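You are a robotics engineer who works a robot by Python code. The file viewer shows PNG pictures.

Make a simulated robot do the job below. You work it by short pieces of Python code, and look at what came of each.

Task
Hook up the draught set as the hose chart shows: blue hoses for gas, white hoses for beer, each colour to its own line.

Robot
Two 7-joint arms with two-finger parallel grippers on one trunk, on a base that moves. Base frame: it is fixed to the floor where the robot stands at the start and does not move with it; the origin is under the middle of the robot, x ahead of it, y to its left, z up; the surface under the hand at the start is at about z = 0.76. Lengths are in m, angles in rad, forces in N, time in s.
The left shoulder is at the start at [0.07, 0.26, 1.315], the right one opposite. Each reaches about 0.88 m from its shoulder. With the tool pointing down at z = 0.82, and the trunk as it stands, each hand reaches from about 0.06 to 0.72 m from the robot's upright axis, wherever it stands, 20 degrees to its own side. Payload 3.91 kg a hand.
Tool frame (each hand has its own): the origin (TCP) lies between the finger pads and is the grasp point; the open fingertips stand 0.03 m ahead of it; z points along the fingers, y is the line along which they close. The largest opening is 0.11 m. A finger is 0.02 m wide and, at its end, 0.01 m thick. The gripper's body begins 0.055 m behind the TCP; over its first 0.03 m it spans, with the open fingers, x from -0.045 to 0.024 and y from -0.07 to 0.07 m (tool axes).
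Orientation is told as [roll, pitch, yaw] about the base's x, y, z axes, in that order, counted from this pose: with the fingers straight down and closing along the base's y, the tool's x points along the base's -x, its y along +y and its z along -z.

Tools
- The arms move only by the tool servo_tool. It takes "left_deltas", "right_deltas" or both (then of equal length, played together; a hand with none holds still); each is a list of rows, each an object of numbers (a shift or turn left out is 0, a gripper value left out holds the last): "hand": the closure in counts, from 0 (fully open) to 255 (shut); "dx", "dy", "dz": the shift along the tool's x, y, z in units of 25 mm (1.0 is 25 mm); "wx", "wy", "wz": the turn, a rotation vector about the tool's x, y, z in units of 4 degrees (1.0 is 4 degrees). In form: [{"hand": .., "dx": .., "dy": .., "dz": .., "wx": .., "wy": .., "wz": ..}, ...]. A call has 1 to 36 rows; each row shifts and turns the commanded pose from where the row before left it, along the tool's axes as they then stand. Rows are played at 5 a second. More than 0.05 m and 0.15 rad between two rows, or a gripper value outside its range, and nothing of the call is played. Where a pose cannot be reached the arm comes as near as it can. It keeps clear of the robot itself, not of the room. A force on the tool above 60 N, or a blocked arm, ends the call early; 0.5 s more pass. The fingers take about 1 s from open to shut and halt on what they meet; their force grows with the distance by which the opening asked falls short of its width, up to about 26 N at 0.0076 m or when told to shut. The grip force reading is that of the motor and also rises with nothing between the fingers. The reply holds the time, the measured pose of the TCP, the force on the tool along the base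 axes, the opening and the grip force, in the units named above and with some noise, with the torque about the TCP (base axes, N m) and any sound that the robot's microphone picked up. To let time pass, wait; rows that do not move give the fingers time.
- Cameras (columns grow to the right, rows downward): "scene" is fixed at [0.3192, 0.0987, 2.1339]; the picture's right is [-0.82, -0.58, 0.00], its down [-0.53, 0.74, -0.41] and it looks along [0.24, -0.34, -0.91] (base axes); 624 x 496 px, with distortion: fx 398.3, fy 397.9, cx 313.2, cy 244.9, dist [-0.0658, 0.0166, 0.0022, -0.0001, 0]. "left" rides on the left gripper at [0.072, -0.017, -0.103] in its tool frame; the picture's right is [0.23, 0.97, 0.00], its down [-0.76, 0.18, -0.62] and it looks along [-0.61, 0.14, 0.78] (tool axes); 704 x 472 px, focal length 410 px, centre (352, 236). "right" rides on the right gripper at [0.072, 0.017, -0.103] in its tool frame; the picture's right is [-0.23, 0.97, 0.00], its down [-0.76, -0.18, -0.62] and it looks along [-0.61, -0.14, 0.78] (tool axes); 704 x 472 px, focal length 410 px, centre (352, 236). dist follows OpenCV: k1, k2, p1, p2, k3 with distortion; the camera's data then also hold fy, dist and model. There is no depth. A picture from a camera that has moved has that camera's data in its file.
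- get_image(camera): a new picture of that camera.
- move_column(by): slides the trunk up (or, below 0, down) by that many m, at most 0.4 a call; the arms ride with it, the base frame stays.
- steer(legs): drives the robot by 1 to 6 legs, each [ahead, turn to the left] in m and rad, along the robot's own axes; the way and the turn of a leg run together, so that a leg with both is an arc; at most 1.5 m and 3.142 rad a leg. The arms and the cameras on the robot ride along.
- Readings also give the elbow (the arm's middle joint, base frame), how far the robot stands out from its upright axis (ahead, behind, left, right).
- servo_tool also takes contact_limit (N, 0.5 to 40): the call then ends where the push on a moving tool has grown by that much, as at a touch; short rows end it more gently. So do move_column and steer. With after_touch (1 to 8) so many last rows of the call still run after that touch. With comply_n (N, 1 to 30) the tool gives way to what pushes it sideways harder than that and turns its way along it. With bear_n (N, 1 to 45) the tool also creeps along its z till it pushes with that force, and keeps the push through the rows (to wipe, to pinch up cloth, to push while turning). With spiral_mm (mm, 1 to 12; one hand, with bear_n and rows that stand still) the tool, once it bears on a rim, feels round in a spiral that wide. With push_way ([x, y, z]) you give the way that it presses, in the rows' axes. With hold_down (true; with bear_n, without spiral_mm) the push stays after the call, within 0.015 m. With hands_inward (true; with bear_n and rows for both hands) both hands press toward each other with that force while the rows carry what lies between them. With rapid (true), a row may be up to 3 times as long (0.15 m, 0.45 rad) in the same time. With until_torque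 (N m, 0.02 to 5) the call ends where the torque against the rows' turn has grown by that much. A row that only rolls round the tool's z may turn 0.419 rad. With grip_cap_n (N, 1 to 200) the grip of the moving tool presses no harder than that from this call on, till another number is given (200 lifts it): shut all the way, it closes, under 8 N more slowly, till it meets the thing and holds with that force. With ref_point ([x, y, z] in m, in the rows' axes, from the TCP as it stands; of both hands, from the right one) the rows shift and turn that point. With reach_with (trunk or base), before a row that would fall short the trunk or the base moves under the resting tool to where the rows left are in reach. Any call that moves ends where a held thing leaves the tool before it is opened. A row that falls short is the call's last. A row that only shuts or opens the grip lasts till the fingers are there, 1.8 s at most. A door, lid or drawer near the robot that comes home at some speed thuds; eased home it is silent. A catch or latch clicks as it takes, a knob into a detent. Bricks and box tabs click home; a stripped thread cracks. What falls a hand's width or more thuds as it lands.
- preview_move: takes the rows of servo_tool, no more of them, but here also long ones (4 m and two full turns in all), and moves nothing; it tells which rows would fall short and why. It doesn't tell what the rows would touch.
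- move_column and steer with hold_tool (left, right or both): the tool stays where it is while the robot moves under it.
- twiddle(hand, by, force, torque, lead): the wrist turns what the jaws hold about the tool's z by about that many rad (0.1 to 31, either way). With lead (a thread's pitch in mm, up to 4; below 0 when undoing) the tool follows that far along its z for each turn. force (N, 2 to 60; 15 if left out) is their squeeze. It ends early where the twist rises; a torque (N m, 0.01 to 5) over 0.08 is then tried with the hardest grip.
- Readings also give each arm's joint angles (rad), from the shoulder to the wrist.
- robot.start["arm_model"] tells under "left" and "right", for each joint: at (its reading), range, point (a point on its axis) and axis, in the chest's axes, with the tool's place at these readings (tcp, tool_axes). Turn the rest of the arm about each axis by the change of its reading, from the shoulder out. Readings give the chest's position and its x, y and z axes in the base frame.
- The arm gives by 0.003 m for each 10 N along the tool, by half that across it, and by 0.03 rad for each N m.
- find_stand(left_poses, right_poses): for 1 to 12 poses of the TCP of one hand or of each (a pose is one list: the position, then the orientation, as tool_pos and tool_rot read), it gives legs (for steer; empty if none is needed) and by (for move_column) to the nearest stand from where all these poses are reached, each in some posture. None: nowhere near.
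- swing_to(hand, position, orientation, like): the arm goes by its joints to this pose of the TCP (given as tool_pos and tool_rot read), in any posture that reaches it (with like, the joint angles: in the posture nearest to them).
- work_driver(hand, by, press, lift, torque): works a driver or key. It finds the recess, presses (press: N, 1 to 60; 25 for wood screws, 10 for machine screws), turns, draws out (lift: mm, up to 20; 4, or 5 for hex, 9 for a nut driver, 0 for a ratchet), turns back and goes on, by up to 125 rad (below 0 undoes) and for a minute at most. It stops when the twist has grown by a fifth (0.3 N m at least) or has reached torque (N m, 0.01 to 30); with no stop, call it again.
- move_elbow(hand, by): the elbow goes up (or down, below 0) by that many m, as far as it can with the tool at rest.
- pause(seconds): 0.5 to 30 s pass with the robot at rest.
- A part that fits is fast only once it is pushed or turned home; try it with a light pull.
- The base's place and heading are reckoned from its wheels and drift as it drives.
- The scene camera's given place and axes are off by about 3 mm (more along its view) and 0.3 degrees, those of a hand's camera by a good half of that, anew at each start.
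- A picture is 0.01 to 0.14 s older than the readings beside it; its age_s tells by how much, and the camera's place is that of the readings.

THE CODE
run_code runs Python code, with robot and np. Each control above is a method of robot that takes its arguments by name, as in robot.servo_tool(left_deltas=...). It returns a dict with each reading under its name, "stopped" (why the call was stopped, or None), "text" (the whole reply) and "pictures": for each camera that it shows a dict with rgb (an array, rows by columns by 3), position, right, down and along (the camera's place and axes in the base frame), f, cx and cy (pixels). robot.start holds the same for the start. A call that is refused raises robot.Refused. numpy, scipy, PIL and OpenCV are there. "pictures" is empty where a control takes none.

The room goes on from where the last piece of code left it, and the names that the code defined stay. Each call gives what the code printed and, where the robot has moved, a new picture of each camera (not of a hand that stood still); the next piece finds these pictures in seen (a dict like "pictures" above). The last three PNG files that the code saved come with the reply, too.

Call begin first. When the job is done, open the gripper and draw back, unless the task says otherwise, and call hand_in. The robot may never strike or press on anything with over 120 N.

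Request:
begin()

```text
The code runs in /workdir/runs/start0.
t: 0.0
left_tool_pos: [0.3117, -0.0548, 1.1367]
left_tool_rot: [0.0, 0.001, -0.002]
left_force: [-0.6, 0.1, -0.2]
left_moment: [0.0, 0.05, -0.02]
left_opening: 0.1102
left_gripper_force: 0.1
left_joint angles: [2.15, -0.211, -1.784, 2.087, -0.995, 0.328, -2.377]
left_elbow: [0.3798, 0.1523, 1.5105]
right_tool_pos: [0.4274, -0.468, 1.1334]
right_tool_rot: [0.0, 0.0, 0.001]
right_force: [-0.9, -0.4, 0.3]
right_moment: [-0.02, 0.0, 0.03]
right_opening: 0.1097
right_gripper_force: 0.0
right_joint angles: [-0.569, 2.234, 0.323, 2.026, -1.016, 0.34, 2.421]
right_elbow: [0.2237, -0.5536, 1.5034]
trunk travel left (down, up): [-0.825, 0.115]
robot x, y, heading: [0.0001, -0.0011, 0.002]
stands out: [0.481, 0.284, 0.327, 0.637]
chest position: [-0.0004, -0.0002, 1.3153]
chest axes: [[1.0, 0.0, -0.0001], [0.0, 1.0, 0.0003], [0.0001, -0.0003, 1.0]]
at 0 s; pictures: scene, right, left
```

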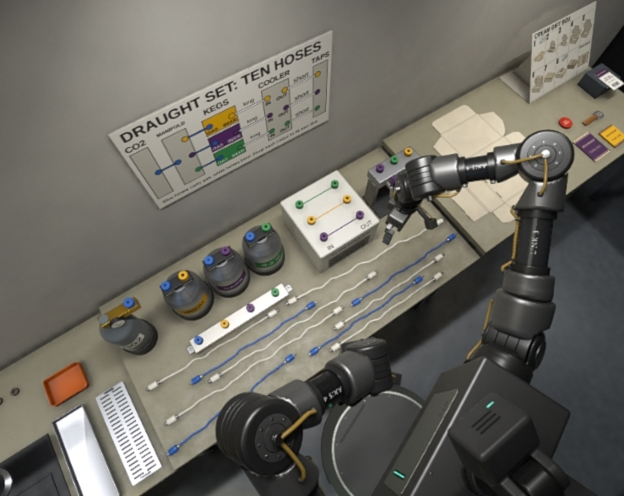

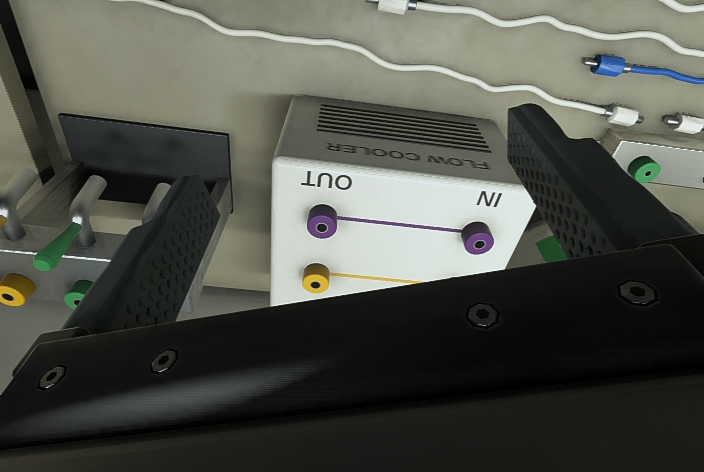

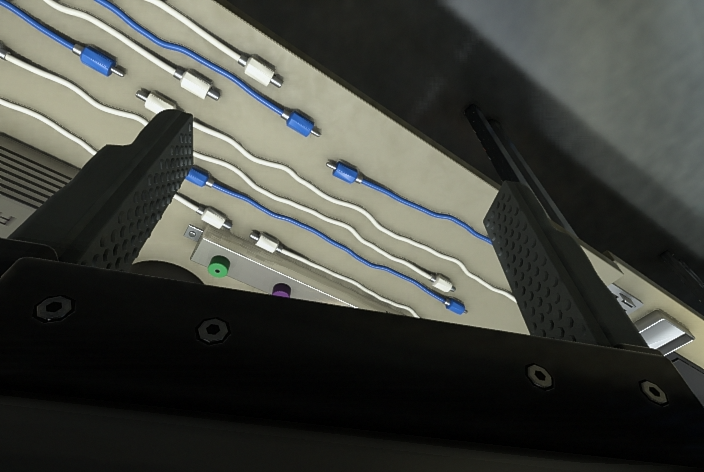

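```python
import numpy as np, cv2, os
from PIL import Image
print(os.getcwd())
S=robot.start
print(S.keys())
for k,v in S['pictures'].items():
    print(k,{a:(b if a!='rgb' else b.shape) for a,b in v.items()})
print(S['arm_model'])
def save(img,name,scale=1,box=None):
    if box is not None:
        x0,y0,x1,y1=box; img=img[y0:y1,x0:x1]
    if scale!=1:
        img=cv2.resize(img,None,fx=scale,fy=scale,interpolation=cv2.INTER_CUBIC)
    Image.fromarray(img).save(name)
sc=S['pictures']['scene']['rgb']
save(sc,'a.png',5,(100,20,350,220))
save(sc,'b.png',4,(90,130,480,470))
```

```text
/workdir/runs/start0
dict_keys(['stopped', 'text', 't', 'left_tool_pos', 'left_tool_rot', 'left_force', 'left_moment', 'left_opening', 'left_gripper_force', 'left_joint angles', 'left_elbow', 'right_tool_pos', 'right_tool_rot', 'right_force', 'right_moment', 'right_opening', 'right_gripper_force', 'right_joint angles', 'right_elbow', 'trunk travel left (down, up)', 'robot x, y, heading', 'stands out', 'chest position', 'chest axes', 'pictures', 'arm_model'])
scene {'position': array([0.3192, 0.0987, 2.1339]), 'right': array([-0.8155, -0.5788,  0.    ]), 'down': array([-0.5268,  0.7422, -0.4143]), 'along': array([ 0.2398, -0.3378, -0.9102]), 'f': 398.3, 'cx': 313.2, 'cy': 244.9, 'fy': 397.9, 'dist': array([-0.0658,  0.0166,  0.0022, -0.0001,  0.    ]), 'model': 'radial', 'age_s': 0.085, 'rgb': (496, 624, 3)}
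right {'position': array([ 0.354 , -0.4509,  1.2363]), 'right': array([ 0.2286,  0.9736, -0.0016]), 'down': array([ 0.7615, -0.1777,  0.6233]), 'along': array([ 0.6065, -0.1438, -0.782 ]), 'f': 410.0, 'cx': 352.0, 'cy': 236.0, 'age_s': 0.085, 'rgb': (472, 704, 3)}
left {'position': array([ 0.2386, -0.0716,  1.2395]), 'right': array([-2.291e-01,  9.734e-01,  6.000e-04]), 'down': array([0.7615, 0.1789, 0.6231]), 'along': array([ 0.6063,  0.1432, -0.7822]), 'f': 410.0, 'cx': 352.0, 'cy': 236.0, 'age_s': 0.11, 'rgb': (472, 704, 3)}
{'left': {'at': [2.15042, -0.21153, -1.7832, 2.08811, -0.99449, 0.32847, -2.37644], 'range': [[-1.15192, 2.96706], [-0.40143, 2.56563], [-2.56563, 2.56563], [0.03491, 2.51327], [-1.46608, 1.46608], [-2.00713, 2.00713], [-3.00197, 3.00197]], 'point': [[0.0698, 0.1881, 0.0], [0.0698, 0.2605, 0.0], [0.1627, 0.2367, 0.0608], [0.3776, 0.1514, 0.1938], [0.2936, -0.0376, 0.0841], [0.3116, -0.0549, 0.0107], [0.3116, -0.0549, -0.0443]], 'axis': [[0.0, -1.0, 0.0003], [-0.5478, 0.0002, 0.8366], [-0.8179, 0.2098, -0.5357], [0.5725, 0.2059, -0.7936], [-0.6831, 0.655, -0.3229], [0.6921, 0.7218, 0.0], [-0.0002, 0.0002, 1.0]], 'slides': [False, False, False, False, False, False, False], 'tcp': [0.3116, -0.0549, -0.1793], 'tool_axes': [[-1.0, -0.0007, -0.0002], [-0.0007, 1.0, -0.0002], [0.0002, -0.0002, -1.0]]}, 'right': {'at': [-0.56933, 2.23332, 0.32341, 2.02633, -1.01526, 0.33947, 2.42147], 'range': [[-1.15192, 2.96706], [-0.40143, 2.56563], [-2.56563, 2.56563], [0.03491, 2.51327], [-1.46608, 1.46608], [-2.00713, 2.00713], [-3.00197, 3.00197]], 'point': [[0.0698, -0.1874, 0.0001], [0.0698, -0.2598, 0.0002], [0.1074, -0.3493, 0.059], [0.2242, -0.5521, 0.187], [0.4069, -0.4501, 0.0819], [0.4263, -0.4672, 0.0088], [0.4263, -0.4672, -0.0462]], 'axis': [[0.0, -1.0,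 0.0003], [-0.8424, 0.0001, 0.5389], [0.3315, -0.7883, 0.5183], [0.1351, 0.5834, 0.8009], [0.7085, -0.6219, 0.3335], [0.6597, 0.7515, -0.0001], [0.0003, -0.0005, -1.0]], 'slides': [False, False, False, False, False, False, False], 'tcp': [0.4264, -0.4673, -0.1812], 'tool_axes': [[-1.0, 0.0004, -0.0003], [0.0004, 1.0, -0.0005], [0.0003, -0.0005, -1.0]]}}
at 0 s; pictures: a.png, b.png
```

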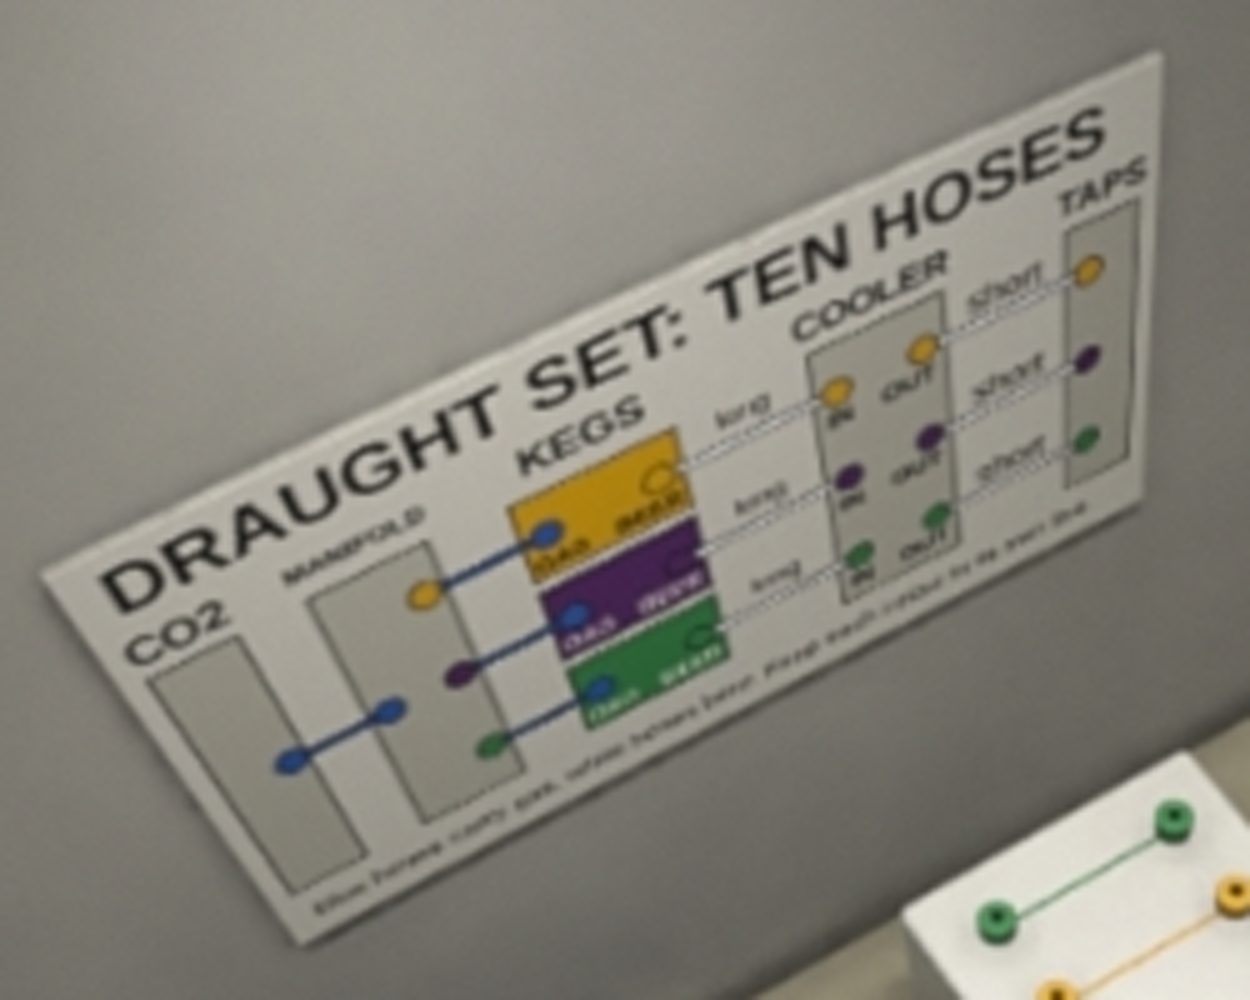

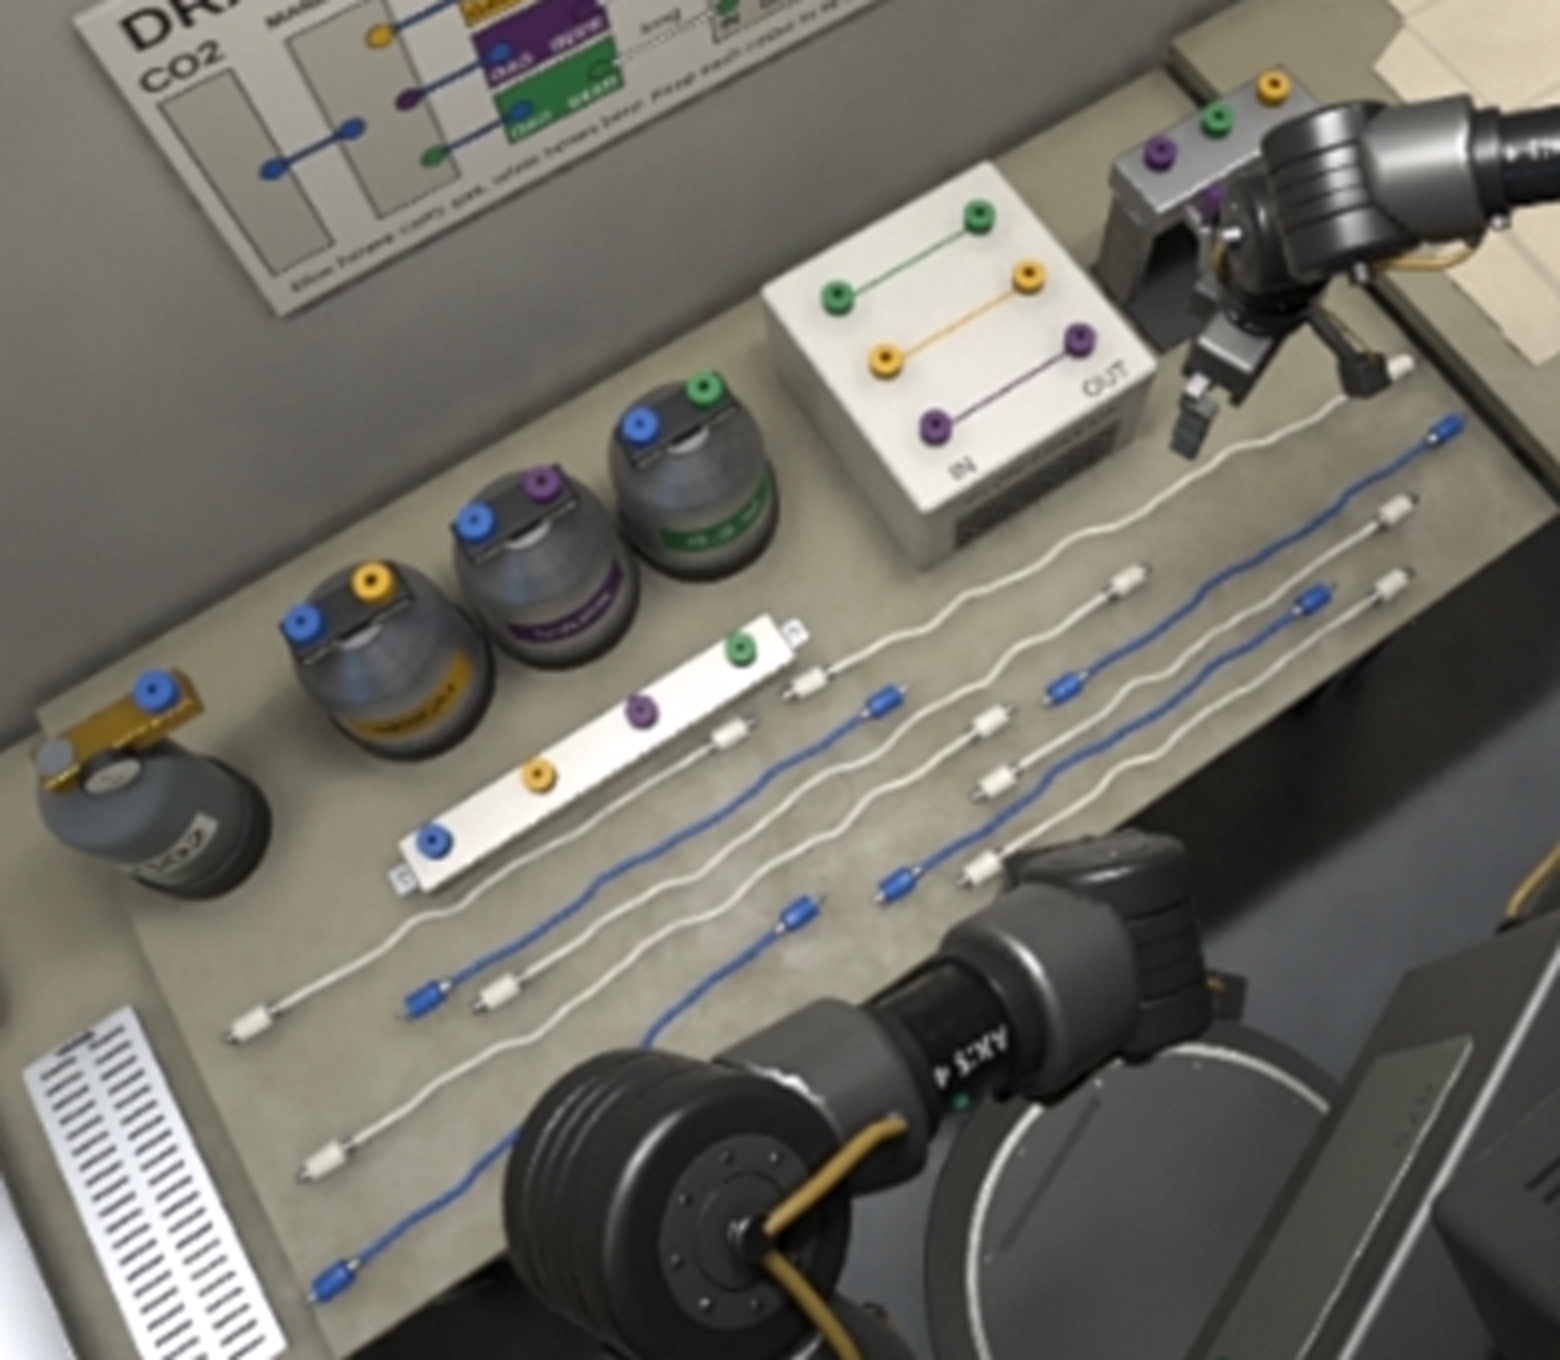

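```python
from scipy.spatial.transform import Rotation as Rot
np.set_printoptions(precision=4,suppress=True,linewidth=160)
def camR(c):
    return np.stack([c['right'],c['down'],c['along']],1)
def camK(c):
    return np.array([[c['f'],0,c['cx']],[0,c.get('fy',c['f']),c['cy']],[0,0,1.]])
def ray(c,uv):
    uv=np.array(uv,float).reshape(-1,1,2)
    d=c.get('dist',None)
    n=cv2.undistortPoints(uv,camK(c),None if d is None else np.array(d,float)).reshape(-1,2)
    r=np.c_[n,np.ones(len(n))]@camR(c).T
    r/=np.linalg.norm(r,axis=1)[:,None]
    return r
def onz(c,uv,z):
    r=ray(c,uv); p=np.array(c['position'])
    t=(z-p[2])/r[:,2]
    o=p+r*t[:,None]
    return o[0] if np.ndim(uv)==1 else o
def proj(c,P):
    P=np.array(P,float); one=P.ndim==1; P=P.reshape(-1,3)
    q=(P-np.array(c['position']))@camR(c)
    x=q[:,0]/q[:,2]; y=q[:,1]/q[:,2]
    d=c.get('dist',None)
    if d is not None:
        k1,k2,p1,p2,k3=d; r2=x*x+y*y; f=1+k1*r2+k2*r2*r2+k3*r2**3
        x,y=x*f+2*p1*x*y+p2*(r2+2*x*x), y*f+p1*(r2+2*y*y)+2*p2*x*y
    o=np.c_[c['f']*x+c['cx'],c.get('fy',c['f'])*y+c['cy']]
    return o[0] if one else o
def tri(obs):
    A=np.zeros((3,3));b=np.zeros(3)
    for c,uv in obs:
        r=ray(c,uv)[0];M=np.eye(3)-np.outer(r,r);A+=M;b+=M@np.array(c['position'])
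    P=np.linalg.solve(A,b)
    return P,[np.round(proj(c,P)-np.array(uv),1) for c,uv in obs]
def rectify(c,z,x0,x1,y0,y1,res=0.001,grid=0.1):
    # picture: up=+x, left=+y
    xs=np.arange(x1,x0,-res); ys=np.arange(y1,y0,-res)
    X,Y=np.meshgrid(xs,ys,indexing='ij')
    uv=proj(c,np.c_[X.ravel(),Y.ravel(),np.full(X.size,z)]).astype(np.float32)
    im=cv2.remap(c['rgb'],uv[:,0].reshape(X.shape),uv[:,1].reshape(X.shape),cv2.INTER_CUBIC)
    im=np.ascontiguousarray(im)
    if grid:
        for gx in np.arange(np.ceil(x0/grid)*grid,x1,grid):
            r=int(round((x1-gx)/res)); cv2.line(im,(0,r),(12,r),(255,0,0),1); cv2.putText(im,'%.2f'%gx,(14,r+4),0,0.4,(255,0,0),1)
            for gy in np.arange(np.ceil(y0/grid)*grid,y1,grid):
                cv2.circle(im,(int(round((y1-gy)/res)),r),1,(255,0,0),-1)
        for gy in np.arange(np.ceil(y0/grid)*grid,y1,grid):
            r=int(round((y1-gy)/res)); cv2.line(im,(r,0),(r,12),(255,0,0),1); cv2.putText(im,'%.2f'%gy,(r-15,24),0,0.4,(255,0,0),1)
    return im
P0=S['pictures']
save(rectify(P0['scene'],0.76,-0.1,1.3,-1.1,0.6,0.00125),'a.png')
print(onz(P0['scene'],[[90+310/4,130+1360/4],[90+1560/4,130+515/4]],0.76))
# triangulate purple IN and OUT, yellow out
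print(tri([(P0['scene'],(90+935/4,130+425/4)),(P0['right'],(479,243))]))
print(tri([(P0['scene'],(90+1080/4,130+338/4)),(P0['right'],(322,228))]))
print(tri([(P0['scene'],(90+1029/4,130+273/4)),(P0['right'],(315,285))]))
print(tri([(P0['scene'],(90+741/4,130+648/4)),(P0['right'],(645,173)),(P0['left'],(217,269))]))
print(tri([(P0['scene'],(90+808/4,130+684/4)),(P0['right'],(624,116)),(P0['left'],(213,217))]))
print(tri([(P0['scene'],(90+1273/4,130+86/4)),(P0['right'],(8,296))]))
```

```text
[[ 0.6066  0.468   0.76  ]
 [ 0.135  -0.7292  0.76  ]]
(array([ 0.6237, -0.3913,  0.9359]), [array([0. , 0.3]), array([-0.6,  1. ])])
(array([ 0.5695, -0.5304,  0.9389]), [array([-0. ,  0.1]), array([-0.3,  0.3])])
(array([ 0.6407, -0.5589,  0.9376]), [array([-0.1,  0.4]), array([-1. ,  0.8])])
(array([ 0.6719, -0.1688,  0.8103]), [array([-0.4,  0.2]), array([1. , 0.8]), array([-1.1, -1.3])])
(array([ 0.6122, -0.1847,  0.7722]), [array([-0. ,  0.4]), array([-0.2,  0.8]), array([-0.5, -0.2])])
(array([ 0.5622, -0.8423,  0.9632]), [array([-0.1,  0.1]), array([-0.7, -0.1])])
at 0 s; pictures: a.png
```

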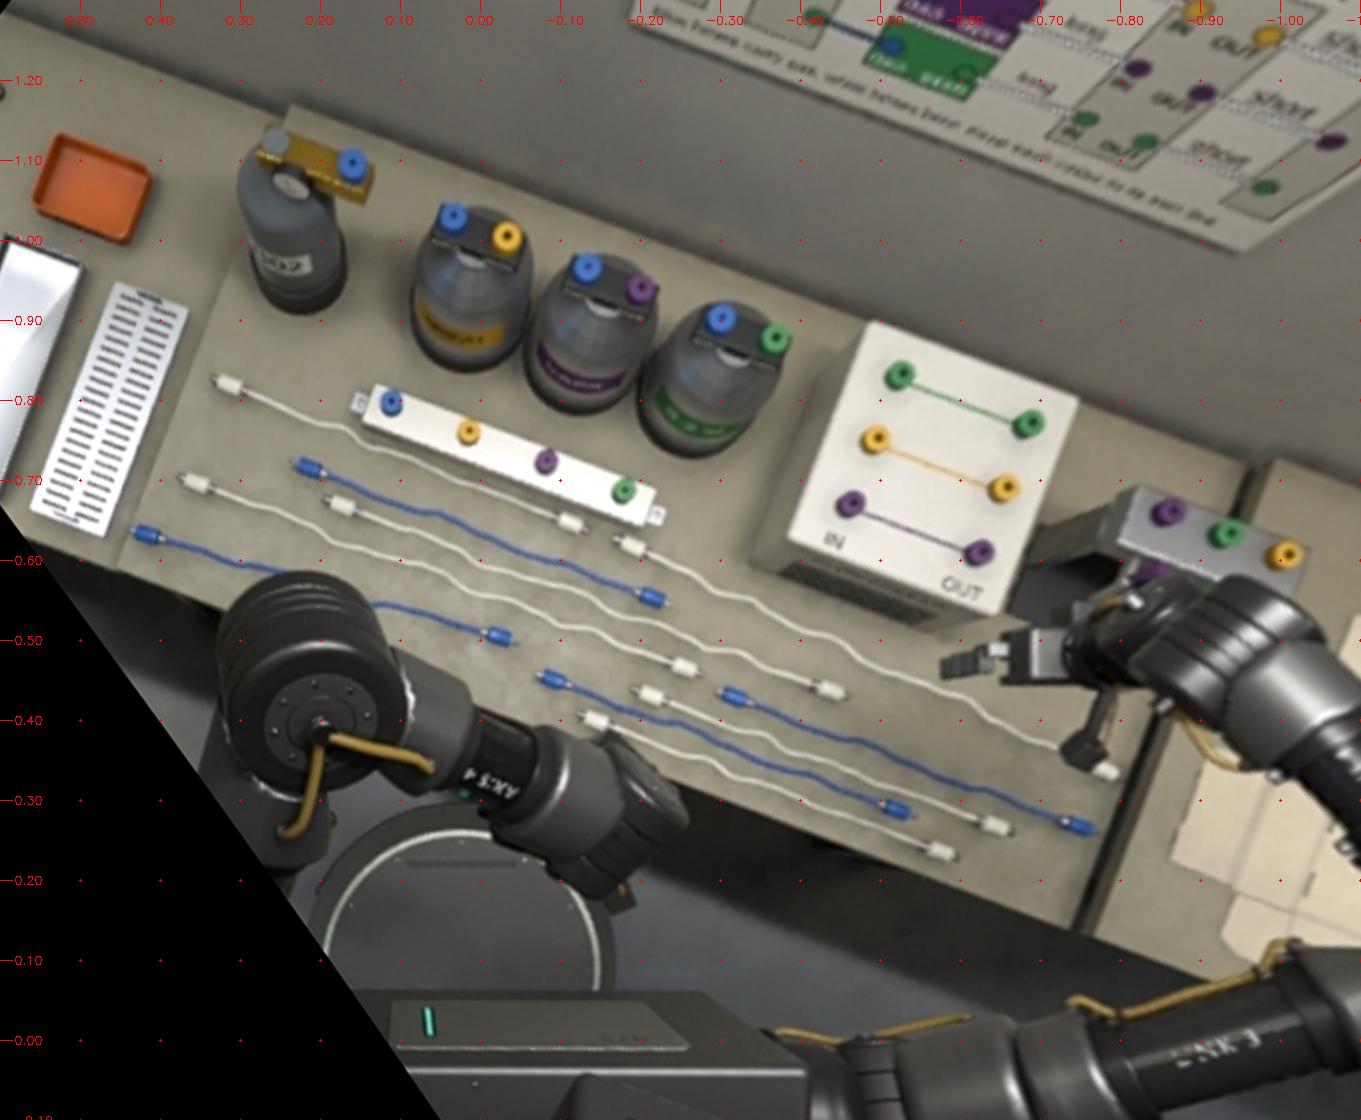

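```python
import time
R0=np.diag([-1.,1,-1])
def rpy2R(rpy): return Rot.from_euler('xyz',rpy).as_matrix()@R0
def R2rpy(R): return Rot.from_matrix(R@R0).as_euler('xyz')
AM=S['arm_model']
def rodr(a,t):
    K=np.array([[0,-a[2],a[1]],[a[2],0,-a[0]],[-a[1],a[0],0]]); return np.eye(3)+np.sin(t)*K+(1-np.cos(t))*K@K
MOD={}
for h in ('left','right'):
    m=AM[h]; ax=np.array(m['axis']); ax/=np.linalg.norm(ax,axis=1)[:,None]
    MOD[h]=dict(at=np.array(m['at']),rng=np.array(m['range']),pt=np.array(m['point']),ax=ax,tcp=np.array(m['tcp']),R=Rot.from_matrix(np.array(m['tool_axes']).T).as_matrix())
def fk(h,q,full=False):
    m=MOD[h]; R=np.eye(3); t=np.zeros(3); pts=[];axs=[]
    for i in range(7):
        pts.append(R@m['pt'][i]+t); axs.append(R@m['ax'][i])
        Ri=rodr(m['ax'][i],q[i]-m['at'][i]); ti=m['pt'][i]-Ri@m['pt'][i]
        t=R@ti+t; R=R@Ri
    p=R@m['tcp']+t; Rt=R@m['R']
    return (p,Rt,np.array(pts),np.array(axs)) if full else (p,Rt)
for h in ('left','right'):
    print(fk(h,np.zeros(7),True))
print(robot.start['text'])
print([a for a in dir(robot) if not a.startswith('_')])
```

```text
(array([ 0.0701,  0.2603, -0.8781]), array([[-1.    ,  0.0001,  0.0002],
       [ 0.0001,  1.    , -0.0005],
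       [-0.0002, -0.0005, -1.    ]]), array([[ 0.0698,  0.1881,  0.    ],
       [ 0.0698,  0.2605, -0.    ],
       [ 0.0698,  0.2605, -0.1136],
       [ 0.1009,  0.2605, -0.3785],
       [ 0.07  ,  0.2603, -0.6106],
       [ 0.0701,  0.2603, -0.6881],
       [ 0.0701,  0.2603, -0.7431]]), array([[ 0.    , -1.    ,  0.0003],
       [ 1.    , -0.0001,  0.0001],
       [-0.0002,  0.0003,  1.    ],
       [-0.    , -1.    ,  0.0004],
       [ 1.    , -0.0001,  0.0002],
       [-0.0001, -1.    ,  0.0005],
       [-0.0002,  0.0005,  1.    ]]))
(array([ 0.0701, -0.26  , -0.8779]), array([[-1.    ,  0.0001,  0.0003],
       [ 0.0001,  1.    , -0.0002],
       [-0.0003, -0.0002, -1.    ]]), array([[ 0.0698, -0.1874,  0.0001],
       [ 0.0698, -0.2598,  0.0002],
       [ 0.0698, -0.2598, -0.1133],
       [ 0.1009, -0.2598, -0.3782],
       [ 0.07  , -0.2599, -0.6103],
       [ 0.07  , -0.2599, -0.6879],
       [ 0.07  , -0.2599, -0.7429]]), array([[ 0.    , -1.    ,  0.0003],
       [-1.    , -0.0001, -0.0002],
       [ 0.0002, -0.0002, -1.    ],
       [ 0.    , -1.    ,  0.0002],
       [-1.    , -0.    , -0.0003],
       [ 0.    , -1.    ,  0.0003],
       [ 0.0003, -0.0002, -1.    ]]))
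t: 0.0
left_tool_pos: [0.3117, -0.0548, 1.1367]
left_tool_rot: [0.0, 0.001, -0.002]
left_force: [-0.6, 0.1, -0.2]
left_moment: [0.0, 0.05, -0.02]
left_opening: 0.1102
left_gripper_force: 0.1
left_joint angles: [2.15, -0.211, -1.784, 2.087, -0.995, 0.328, -2.377]
left_elbow: [0.3798, 0.1523, 1.5105]
right_tool_pos: [0.4274, -0.468, 1.1334]
right_tool_rot: [0.0, 0.0, 0.001]
right_force: [-0.9, -0.4, 0.3]
right_moment: [-0.02, 0.0, 0.03]
right_opening: 0.1097
right_gripper_force: 0.0
right_joint angles: [-0.569, 2.234, 0.323, 2.026, -1.016, 0.34, 2.421]
right_elbow: [0.2237, -0.5536, 1.5034]
trunk travel left (down, up): [-0.825, 0.115]
robot x, y, heading: [0.0001, -0.0011, 0.002]
stands out: [0.481, 0.284, 0.327, 0.637]
chest position: [-0.0004, -0.0002, 1.3153]
chest axes: [[1.0, 0.0, -0.0001], [0.0, 1.0, 0.0003], [0.0001, -0.0003, 1.0]]
['Refused', 'start']
at 0 s; pictures: none, as the robot has not moved
```

```python
TH=-0.375
def Rz(a): return Rot.from_euler('z',a).as_matrix()
# W = bench frame.  p_W = REG['R'] @ p_base + REG['t']
REG=dict(R=Rz(-TH),t=np.zeros(3))
def b2w(p): return REG['R']@np.array(p)+REG['t']
def w2b(p): return REG['R'].T@(np.array(p)-REG['t'])
def camW(c,name=None):
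    d=dict(c)
    if name=='scene' or 'dist' in c:
        Rr=Rz(-TH); d['position']=Rr@np.array(c['position'])
    else:
        Rr=REG['R']; d['position']=b2w(c['position'])
    for k in ('right','down','along'): d[k]=Rr@np.array(c[k])
    return d
ST=dict(S)
LOG=[]
def upd(r):
    for k,v in r.items():
        if k!='pictures': ST[k]=v
    LOG.append(r.get('text'))
    return r
def pose(h):
    return b2w(ST[h+'_tool_pos']), REG['R']@rpy2R(ST[h+'_tool_rot'])
def force(h): return REG['R']@np.array(ST[h+'_force'])
def brief(hs=('left','right')):
    for h in hs:
        p,R=pose(h)
        print(h,'p',p,'z',R[:,2].round(3),'x',R[:,0].round(3),'F',force(h).round(1),'open',ST[h+'_opening'],'gf',ST[h+'_gripper_force'],'q',np.round(ST[h+'_joint angles'],2),'elb',b2w(ST[h+'_elbow']).round(2))
    print('t',ST['t'],'stopped',ST['stopped'],'chest z',ST['chest position'][2])
r=upd(robot.steer(legs=[[0,TH]]))
print(r['text']); print(r['pictures'].keys())
brief()
```

```text
t: 1.8
left_tool_pos: [0.2719, -0.1632, 1.1353]
left_tool_rot: [0.0, -0.001, -0.371]
left_force: [-0.1, -0.1, 0.2]
left_moment: [-0.01, 0.02, -0.01]
left_opening: 0.1102
left_gripper_force: 0.1
left_joint angles: [2.15, -0.211, -1.784, 2.089, -0.995, 0.328, -2.375]
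left_elbow: [0.4062, 0.0052, 1.5109]
right_tool_pos: [0.2287, -0.5894, 1.134]
right_tool_rot: [0.0, 0.001, -0.372]
right_force: [-0.4, 0.5, 0.6]
right_moment: [-0.02, 0.02, 0.0]
right_opening: 0.1097
right_gripper_force: 0.1
right_joint angles: [-0.569, 2.232, 0.323, 2.028, -1.014, 0.339, 2.423]
right_elbow: [0.0092, -0.5956, 1.501]
trunk travel left (down, up): [-0.825, 0.115]
robot x, y, heading: [-0.0011, -0.0008, -0.373]
stands out: [0.481, 0.284, 0.329, 0.635]
chest position: [0.0008, 0.0008, 1.3153]
chest axes: [[0.9321, -0.3622, -0.0007], [0.3622, 0.9321, -0.0008], [0.0009, 0.0005, 1.0]]
dict_keys([])
left p [ 0.3128 -0.0523  1.1353] z [ 0.001  0.    -1.   ] x [-1.    -0.004 -0.001] F [-0.1 -0.1  0.2] open 0.1102 gf 0.1 q [ 2.15 -0.21 -1.78  2.09 -1.    0.33 -2.38] elb [0.38 0.15 1.51]
right p [ 0.4287 -0.4647  1.134 ] z [-0.001 -0.    -1.   ] x [-1.    -0.003  0.001] F [-0.6  0.3  0.6] open 0.1097 gf 0.1 q [-0.57  2.23  0.32  2.03 -1.01  0.34  2.42] elb [ 0.23 -0.55  1.5 ]
t 1.8 stopped None chest z 1.3153
at 2 s; pictures: scene, right, left
```

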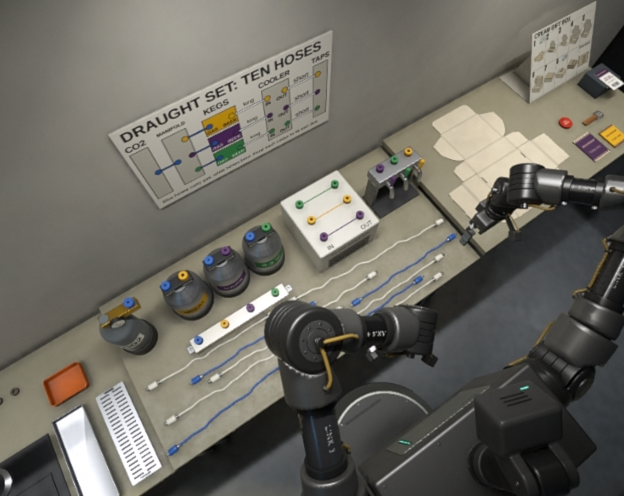

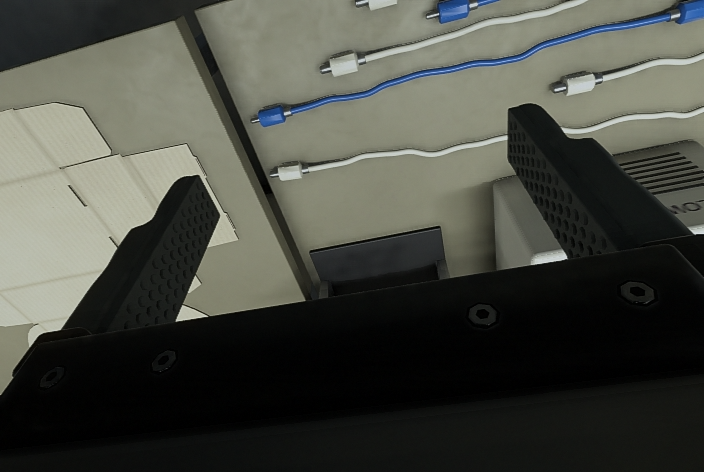

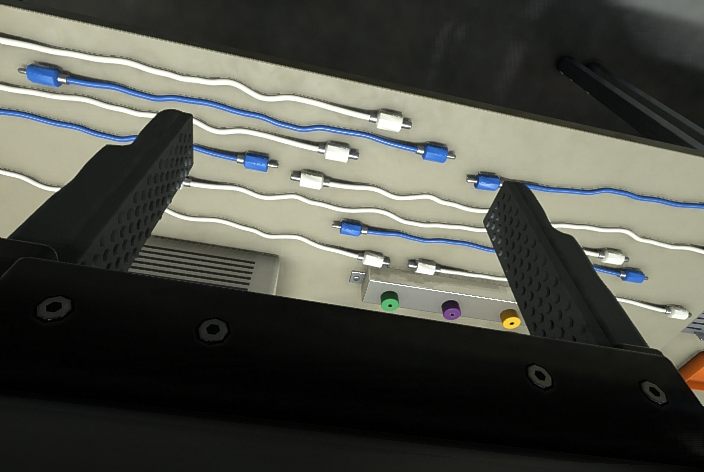

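```python
from scipy.optimize import least_squares
def chestW():
    Rc=REG['R']@np.array(ST['chest axes']).T
    return b2w(ST['chest position']),Rc
def ik_chest(h,p,R,q0,margin=0.06,iters=120,wq=0.0):
    m=MOD[h]; lo=m['rng'][:,0]+margin; hi=m['rng'][:,1]-margin
    q=np.clip(np.array(q0,float),lo,hi)
    for it in range(iters):
        pp,RR,pts,axs=fk(h,q,True)
        e=np.r_[p-pp,0.3*Rot.from_matrix(R@RR.T).as_rotvec()]
        if np.linalg.norm(e)<2e-4: break
        J=np.r_[np.cross(axs,pp-pts).T,0.3*axs.T]
        free=np.ones(7,bool)
        for k in range(3):
            Jf=J*free
            dq=Jf.T@np.linalg.solve(Jf@Jf.T+1e-3*np.eye(6),e)
            bad=((q>=hi-1e-9)&(dq>0))|((q<=lo+1e-9)&(dq<0))
            if not bad.any(): break
            free&=~bad
        n=np.abs(dq).max()
        if n>0.3: dq*=0.3/n
        q=np.clip(q+dq,lo,hi)
    return q,np.linalg.norm(e)
def ik(h,p,R,q0=None,chest=None,**k):
    pc,Rc=chestW() if chest is None else chest
    if q0 is None: q0=ST[h+'_joint angles']
    return ik_chest(h,Rc.T@(np.array(p)-pc),Rc.T@R,q0,**k)
def Rzx(z,x):
    z=np.array(z,float);z/=np.linalg.norm(z);x=np.array(x,float);x-=z*(x@z);x/=np.linalg.norm(x)
    return np.stack([x,np.cross(z,x),z],1)
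def Rtilt(az,tilt,flip=False):
    """tool z leans by tilt from straight down toward azimuth az. flip=False: camera on the under side (tool x = -az when upright)."""
    a=np.array([np.cos(az),np.sin(az),0]);up=np.array([0,0,1.])
    z=np.sin(tilt)*a-np.cos(tilt)*up
    x=-np.cos(tilt)*a-np.sin(tilt)*up
    return Rzx(z,-x if flip else x)
D=np.pi/180
def interp_path(p0,R0_,wps,n=None,v=0.03,w=0.11):
    # returns list of (p,R) through the waypoints
    pts=[(p0,R0_)]+list(wps)
    cost=[max(np.linalg.norm(b[0]-a[0])/v,np.linalg.norm(Rot.from_matrix(a[1].T@b[1]).as_rotvec())/w,1e-6) for a,b in zip(pts[:-1],pts[1:])]
    cum=np.r_[0,np.cumsum(cost)]
    need=int(np.ceil(cum[-1]*1.0))+ (2 if cum[-1]>1.0 else 0)
    need=max(need,1)
    if n is None: return need
    if n>=4:
        wt=np.ones(n); wt[0]=wt[-1]=0.35; wt[1]=wt[-2]=0.75
    else: wt=np.ones(n)
    s=np.cumsum(wt)/wt.sum()*cum[-1]
    out=[]
    for si in s:
        i=min(np.searchsorted(cum,si-1e-9,side='right')-1,len(cost)-1); i=max(i,0)
        f=min((si-cum[i])/cost[i],1); a,b=pts[i],pts[i+1]
        out.append((a[0]+f*(b[0]-a[0]),a[1]@Rot.from_rotvec(f*Rot.from_matrix(a[1].T@b[1]).as_rotvec()).as_matrix()))
    return out
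def to_rows(p0,R0_,path,hand=None):
    rows=[]
    for p,R in path:
        d=R0_.T@(p-p0)/0.025; w=Rot.from_matrix(R0_.T@R).as_rotvec()/(4*D)
        row=dict(dx=float(d[0]),dy=float(d[1]),dz=float(d[2]),wx=float(w[0]),wy=float(w[1]),wz=float(w[2]))
        if hand is not None: row['hand']=int(hand)
        rows.append(row); p0,R0_=p,R
    return rows
def norm_wps(h,t):
    if t is None: return None
    if isinstance(t,tuple): t=[t]
    p,R=pose(h); o=[]
    for a,b in t:
        p=p if a is None else np.array(a,float); R=R if b is None else b
        o.append((p,R))
    return o
PIC={}
def go(left=None,right=None,hl=None,hr=None,v=0.03,w=0.11,check=True,still=0,dry=False,**kw):
    T={h:norm_wps(h,t) for h,t in (('left',left),('right',right)) if t is not None}
    n=max(interp_path(*pose(h),T[h],None,v,w) for h in T)
    rows={h:to_rows(*pose(h),interp_path(*pose(h),T[h],n,v,w),hl if h=='left' else hr)+[{'dx':0.0}]*still for h in T}
    n+=still
    for i in range(0,n,36):
        a={h+'_deltas':rows[h][i:i+36] for h in T}
        if check:
            pv=robot.preview_move(**a); 
            if dry: print(pv['text']); return
            if not pv_ok(pv):
                print('PREVIEW:',pv['text']); raise RuntimeError('would fall short')
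        r=upd(robot.servo_tool(**a,**kw))
        for k,c in r['pictures'].items(): PIC[k]=camW(c,k)
        extra=[l for l in r['text'].split('\n') if not any(l.startswith(s) for s in ('t:','left_','right_','trunk tr','robot x','stands out','chest '))]
        if extra: print('  >>',' | '.join(extra))
        if r['stopped']: break
    return r
def look(name):
    r=robot.get_image(camera=name)
    c=camW(r['pictures'][name],name); PIC[name]=c
    return c
pv=robot.preview_move(left_deltas=[{'dz':-1.0}]); print(pv)
pv=robot.preview_move(left_deltas=[{'dx':-30.0}]); print(pv)
r=robot.get_image(camera='left'); print({k:v for k,v in r.items() if k!='pictures'})
for h in ('left','right'):
    pc,Rc=chestW(); p,R=fk(h,ST[h+'_joint angles']); print(pc+Rc@p-pose(h)[0])
```

```text
{'stopped': None, 'text': 'every row is in reach', 'every row is in reach': '', 'pictures': {}}
{'stopped': None, 'text': "left hand would fall short: row 1 (row 1: the arm would meet the robot's body; short by 0.474 m and 0.0 rad; no clear posture reaches the last pose from here; it does with the base 0.45 m ahead and 0.0 to the left; with reach_with the robot looks for a place from which the rows are in reach)", 'left hand would fall short': "row 1 (row 1: the arm would meet the robot's body; short by 0.474 m and 0.0 rad; no clear posture reaches the last pose from here; it does with the base 0.45 m ahead and 0.0 to the left; with reach_with the robot looks for a place from which the rows are in reach)", 'pictures': {}}
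{'stopped': None, 'text': 'taken', 'taken': ''}
[-0.0004  0.0002  0.0003]
[-0.0003  0.0005 -0.0002]
at 2 s; pictures: scene
```

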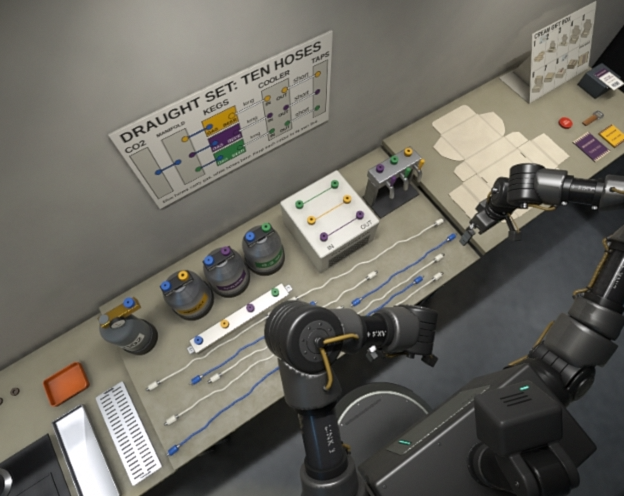

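```python
def pv_ok(pv): return pv['text'].startswith('every row is in reach')
def look(name):
    r=robot.get_image(camera=name)
    c=camW(r['pictures'][name],name); PIC[name]=c
    return c
OBS=[]
def keep(names=('left','right')):
    for n in names:
        c=look(n); c['name']=n; c['pose']=pose(n); OBS.append(c)
go(left=([0.58,0.30,1.17],Rtilt(0,10*D)),right=([0.58,-0.38,1.15],Rtilt(0,10*D)))
brief(); keep()
```

```text
PREVIEW: left hand would fall short: row 11, 12, 13, 14, 15, 16, 17 (row 11: joint 3, 7 at its end (1 is at the shoulder); short by 0.011 m and 0.0 rad; another posture of the arm reaches the last pose; with reach_with the robot looks for a place from which the rows are in reach)
Traceback (most recent call last):
  File "code6", line 11, in <module>
    go(left=([0.58,0.30,1.17],Rtilt(0,10*D)),right=([0.58,-0.38,1.15],Rtilt(0,10*D)))
    ~~^^^^^^^^^^^^^^^^^^^^^^^^^^^^^^^^^^^^^^^^^^^^^^^^^^^^^^^^^^^^^^^^^^^^^^^^^^^^^^^
  File "code5", line 85, in go
    print('PREVIEW:',pv['text']); raise RuntimeError('would fall short')
                                  ^^^^^^^^^^^^^^^^^^^^^^^^^^^^^^^^^^^^^^
RuntimeError: would fall short
at 2 s; pictures: scene
```

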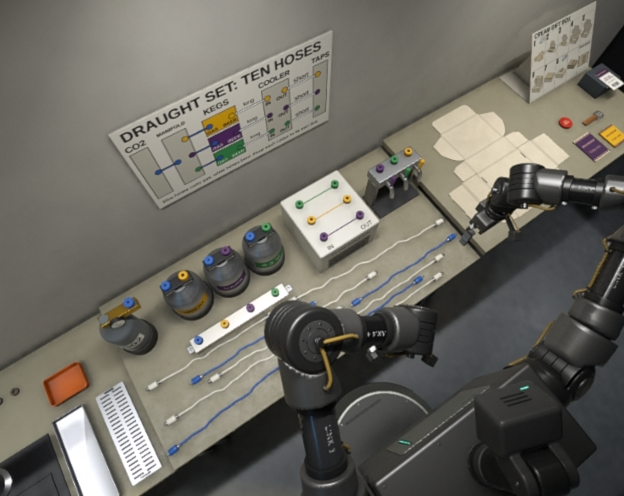

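```python
rng=np.random.default_rng(0)
def marg(h,q):
    r=MOD[h]['rng']; return np.minimum(q-r[:,0],r[:,1]-q)
def allsol(h,p,R,n=40,chest=None):
    r=MOD[h]['rng']; out=[]
    pc,Rc=chestW() if chest is None else chest
    for i in range(n):
        q0=r[:,0]+(r[:,1]-r[:,0])*(0.15+0.7*rng.random(7))
        q,e=ik(h,p,R,q0,chest=chest,iters=60)
        if e<1e-3:
            el=pc+Rc@fk(h,q,True)[2][3]
            out.append((marg(h,q).min(),q,el))
    out.sort(key=lambda a:-a[0]); return out
t0=time.time()
for nm,h,p,R in [('survey','left',[0.58,0.30,1.17],Rtilt(0,10*D)),('survey30','left',[0.6,0.30,1.15],Rtilt(0,30*D)),
    ('pick out','left',[0.55,0.45,0.79],Rtilt(90*D,45*D,True)),('pick out near','left',[0.55,0.15,0.79],Rtilt(90*D,45*D,True)),
    ('pick in','left',[0.55,0.1,0.79],Rtilt(-90*D,45*D,True)),
    ('ins','left',[0.78,0.2,1.0],Rtilt(0,45*D)),('ins-45','left',[0.75,0.1,1.0],Rtilt(-45*D,45*D))]:
    s=allsol(h,p,R,30); print(nm,len(s))
    for a in s[:5]: print('   ',round(a[0],2),a[1].round(2),a[2].round(2))
print(time.time()-t0)
```

```text
survey 9
    0.29 [ 2.2   0.55 -2.28  1.72 -1.07  0.31  2.68] [0.35 0.44 1.5 ]
    0.19 [ 2.07  0.62 -2.03  1.69 -1.28  0.23  2.61] [0.36 0.46 1.46]
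    0.11 [ 2.02  0.63 -1.93  1.68 -1.35  0.2   2.59] [0.36 0.46 1.45]
    0.09 [ 2.01  0.64 -1.91  1.67 -1.37  0.19  2.59] [0.36 0.47 1.44]
    0.07 [ 1.99  0.64 -1.87  1.67 -1.4   0.18  2.58] [0.37 0.47 1.44]
survey30 12
    0.21 [ 1.89  0.76 -1.8   1.9  -1.26 -0.26  2.68] [0.35 0.5  1.4 ]
    0.13 [ 1.82  0.77 -1.68  1.89 -1.34 -0.28  2.67] [0.35 0.5  1.38]
    0.09 [ 1.78  0.77 -1.63  1.89 -1.37 -0.3   2.66] [0.36 0.5  1.37]
    0.09 [ 1.78  0.77 -1.63  1.89 -1.37 -0.3   2.66] [0.36 0.5  1.37]
    0.06 [ 1.75  0.77 -1.58  1.88 -1.4  -0.31  2.65] [0.36 0.5  1.37]
pick out 26
    0.44 [ 0.68  0.43 -0.75  0.92 -0.9  -1.57 -0.32] [0.31 0.4  1.05]
    0.44 [ 0.68  0.43 -0.75  0.92 -0.9  -1.57 -0.32] [0.31 0.4  1.05]
    0.4 [ 0.63  0.44 -0.72  1.   -0.69 -1.61 -0.52] [0.29 0.41 1.04]
    0.39 [ 0.74  0.42 -0.84  0.84 -1.08 -1.5  -0.12] [0.32 0.4  1.07]
    0.38 [ 0.6   0.45 -0.72  1.03 -0.57 -1.62 -0.64] [0.29 0.41 1.04]
pick out near 12
    0.21 [ 0.74 -0.12 -0.92  0.66 -0.4  -1.79 -0.49] [0.33 0.19 1.05]
    0.21 [ 0.71 -0.13 -1.12  0.67  0.34 -1.8  -1.1 ] [0.32 0.19 1.04]
    0.2 [ 0.71 -0.12 -1.1   0.69  0.26 -1.8  -1.03] [0.32 0.19 1.04]
    0.2 [ 0.71 -0.11 -1.08  0.71  0.17 -1.81 -0.95] [0.32 0.19 1.04]
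    0.2 [ 0.71 -0.11 -1.07  0.71  0.15 -1.81 -0.94] [0.32 0.19 1.04]
pick in 27
    0.56 [ 1.05  0.4  -1.81  1.06 -0.47  0.41 -2.44] [0.38 0.38 1.13]
    0.51 [ 1.02  0.4  -1.73  1.05 -0.53  0.4  -2.49] [0.37 0.38 1.12]
    0.49 [ 1.14  0.37 -2.08  1.09 -0.22  0.45 -2.24] [0.39 0.38 1.15]
    0.23 [ 1.22  0.32 -2.34  1.1   0.04  0.47 -2.03] [0.4  0.36 1.17]
    0.17 [ 1.23  0.31 -2.4   1.1   0.11  0.46 -1.98] [0.41 0.36 1.17]
ins 23
    0.75 [ 1.13  0.36 -1.1   1.1  -0.71 -0.81  1.62] [0.4  0.37 1.17]
    0.75 [ 1.27  0.37 -1.4   1.09 -0.72 -0.67  1.88] [0.42 0.37 1.21]
    0.74 [ 1.22  0.37 -1.28  1.09 -0.72 -0.72  1.78] [0.41 0.37 1.2 ]
    0.74 [ 1.22  0.37 -1.29  1.09 -0.72 -0.72  1.79] [0.41 0.37 1.2 ]
    0.71 [ 1.    0.31 -0.82  1.11 -0.65 -0.93  1.34] [0.39 0.36 1.14]
ins-45 18
    0.75 [ 1.34  0.35 -1.57  1.05 -0.62 -0.04  1.4 ] [0.43 0.36 1.23]
    0.75 [ 1.34  0.35 -1.55  1.05 -0.63 -0.04  1.39] [0.43 0.36 1.23]
    0.73 [ 1.45  0.34 -1.84  1.08 -0.46  0.04  1.58] [0.43 0.36 1.26]
    0.71 [ 1.24  0.33 -1.29  1.02 -0.76 -0.14  1.21] [0.42 0.36 1.2 ]
    0.71 [ 1.46  0.33 -1.86  1.09 -0.45  0.04  1.6 ] [0.43 0.36 1.26]
4.084862947463989
at 2 s; pictures: none, as the robot has not moved
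```

```python
def swing(h,p,R,like=None):
    kw={} if like is None else dict(like=[float(a) for a in like])
    r=upd(robot.swing_to(hand=h,position=[float(a) for a in w2b(p)],orientation=[float(a) for a in R2rpy(REG['R'].T@R)],**kw))
    extra=[l for l in r['text'].split('\n') if not any(l.startswith(s) for s in ('t:','left_','right_','trunk tr','robot x','stands out','chest '))]
    if extra: print('  >>',' | '.join(extra))
    return r
for h,p in (('left',[0.55,0.28,1.06]),('right',[0.55,-0.32,1.06])):
    s=allsol(h,p,Rtilt(0,30*D),30)
    for a in s[:8]: print('   ',round(a[0],2),a[1].round(2),a[2].round(2))
    swing(h,p,Rtilt(0,30*D),s[0][1])
brief(); keep()
```

```text
0.17 [ 1.72  0.76 -1.85  2.08 -1.21 -0.5   2.84] [0.36 0.5  1.35]
    0.09 [ 1.55  0.78 -1.6   2.07 -1.38 -0.53  2.81] [0.36 0.51 1.31]
    0.07 [ 1.54  0.78 -1.57  2.07 -1.4  -0.54  2.81] [0.36 0.51 1.3 ]
    0.06 [ 1.53  0.78 -1.56  2.07 -1.41 -0.54  2.81] [0.36 0.51 1.3 ]
    0.06 [ 1.53  0.78 -1.56  2.07 -1.41 -0.54  2.81] [0.36 0.51 1.3 ]
    0.23 [ 2.02  0.77 -2.34  2.09 -0.85 -0.42  2.76] [ 0.34 -0.51  1.42]
    0.11 [ 1.51  0.91 -1.53  2.06 -1.35 -0.51  2.67] [ 0.33 -0.54  1.3 ]
    0.11 [ 1.51  0.91 -1.52  2.06 -1.36 -0.51  2.67] [ 0.33 -0.54  1.3 ]
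    0.06 [ 1.46  0.91 -1.45  2.06 -1.4  -0.52  2.66] [ 0.33 -0.54  1.29]
    0.06 [ 1.45  0.91 -1.44  2.06 -1.4  -0.52  2.66] [ 0.33 -0.54  1.29]
    0.06 [-0.99  2.51  0.52  2.1  -0.61 -0.4   2.8 ] [ 0.35 -0.47  1.46]
    0.06 [ 1.45  0.9  -1.44  2.06 -1.41 -0.52  2.66] [ 0.33 -0.54  1.29]
    0.06 [-0.99  2.51  0.52  2.1  -0.61 -0.4   2.8 ] [ 0.35 -0.47  1.46]
left p [0.5503 0.2795 1.0589] z [ 0.499 -0.    -0.867] x [-0.867  0.003 -0.499] F [0.9 0.  1. ] open 0.1102 gf 0.1 q [ 1.69  0.77 -1.8   2.08 -1.24 -0.5   2.82] elb [0.36 0.5  1.34]
right p [ 0.5493 -0.319   1.0601] z [ 0.499  0.002 -0.867] x [-0.867  0.002 -0.499] F [-0.2  0.   0.9] open 0.1097 gf 0.0 q [ 1.96  0.8  -2.24  2.09 -0.91 -0.44  2.74] elb [ 0.34 -0.52  1.4 ]
t 12.9 stopped None chest z 1.3134
at 13 s; pictures: scene, right, left
```

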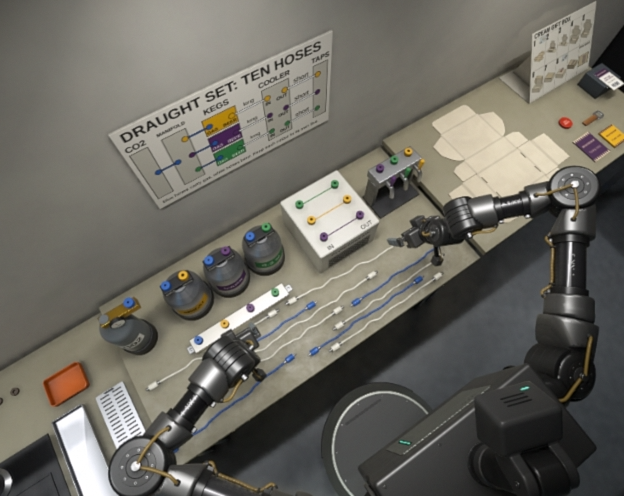

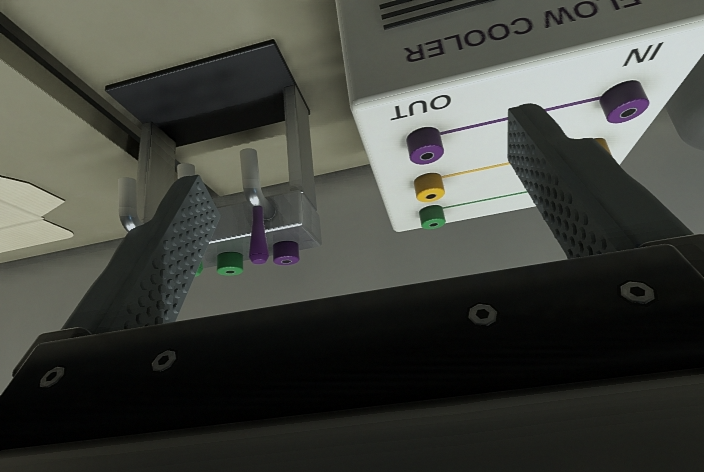

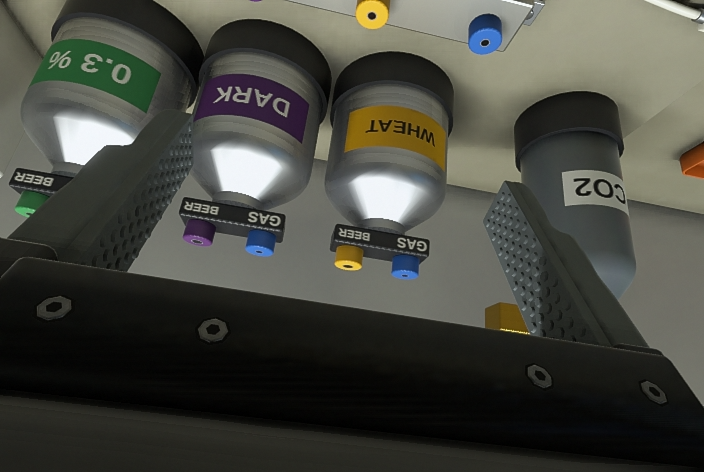

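```python
go(right=([0.62,-0.15,1.25],Rtilt(0,72*D)),left=([0.66,0.32,1.13],Rtilt(0,25*D)))
brief(); keep()
save(PIC['right']['rgb'][::-1,::-1].copy(),'a.png',2,(0,100,704,472))
```

```text
PREVIEW: right hand would fall short: row 6, 7, 8, 9 (row 6: joint 5, 7 at its end (1 is at the shoulder); short by 0.02 m and 0.052 rad; another posture of the arm reaches the last pose; with reach_with the robot looks for a place from which the rows are in reach)
Traceback (most recent call last):
  File "code9", line 2, in <module>
    go(right=([0.62,-0.15,1.25],Rtilt(0,72*D)),left=([0.66,0.32,1.13],Rtilt(0,25*D)))
    ~~^^^^^^^^^^^^^^^^^^^^^^^^^^^^^^^^^^^^^^^^^^^^^^^^^^^^^^^^^^^^^^^^^^^^^^^^^^^^^^^
  File "code5", line 85, in go
    print('PREVIEW:',pv['text']); raise RuntimeError('would fall short')
                                  ^^^^^^^^^^^^^^^^^^^^^^^^^^^^^^^^^^^^^^
RuntimeError: would fall short
at 13 s; pictures: scene
```

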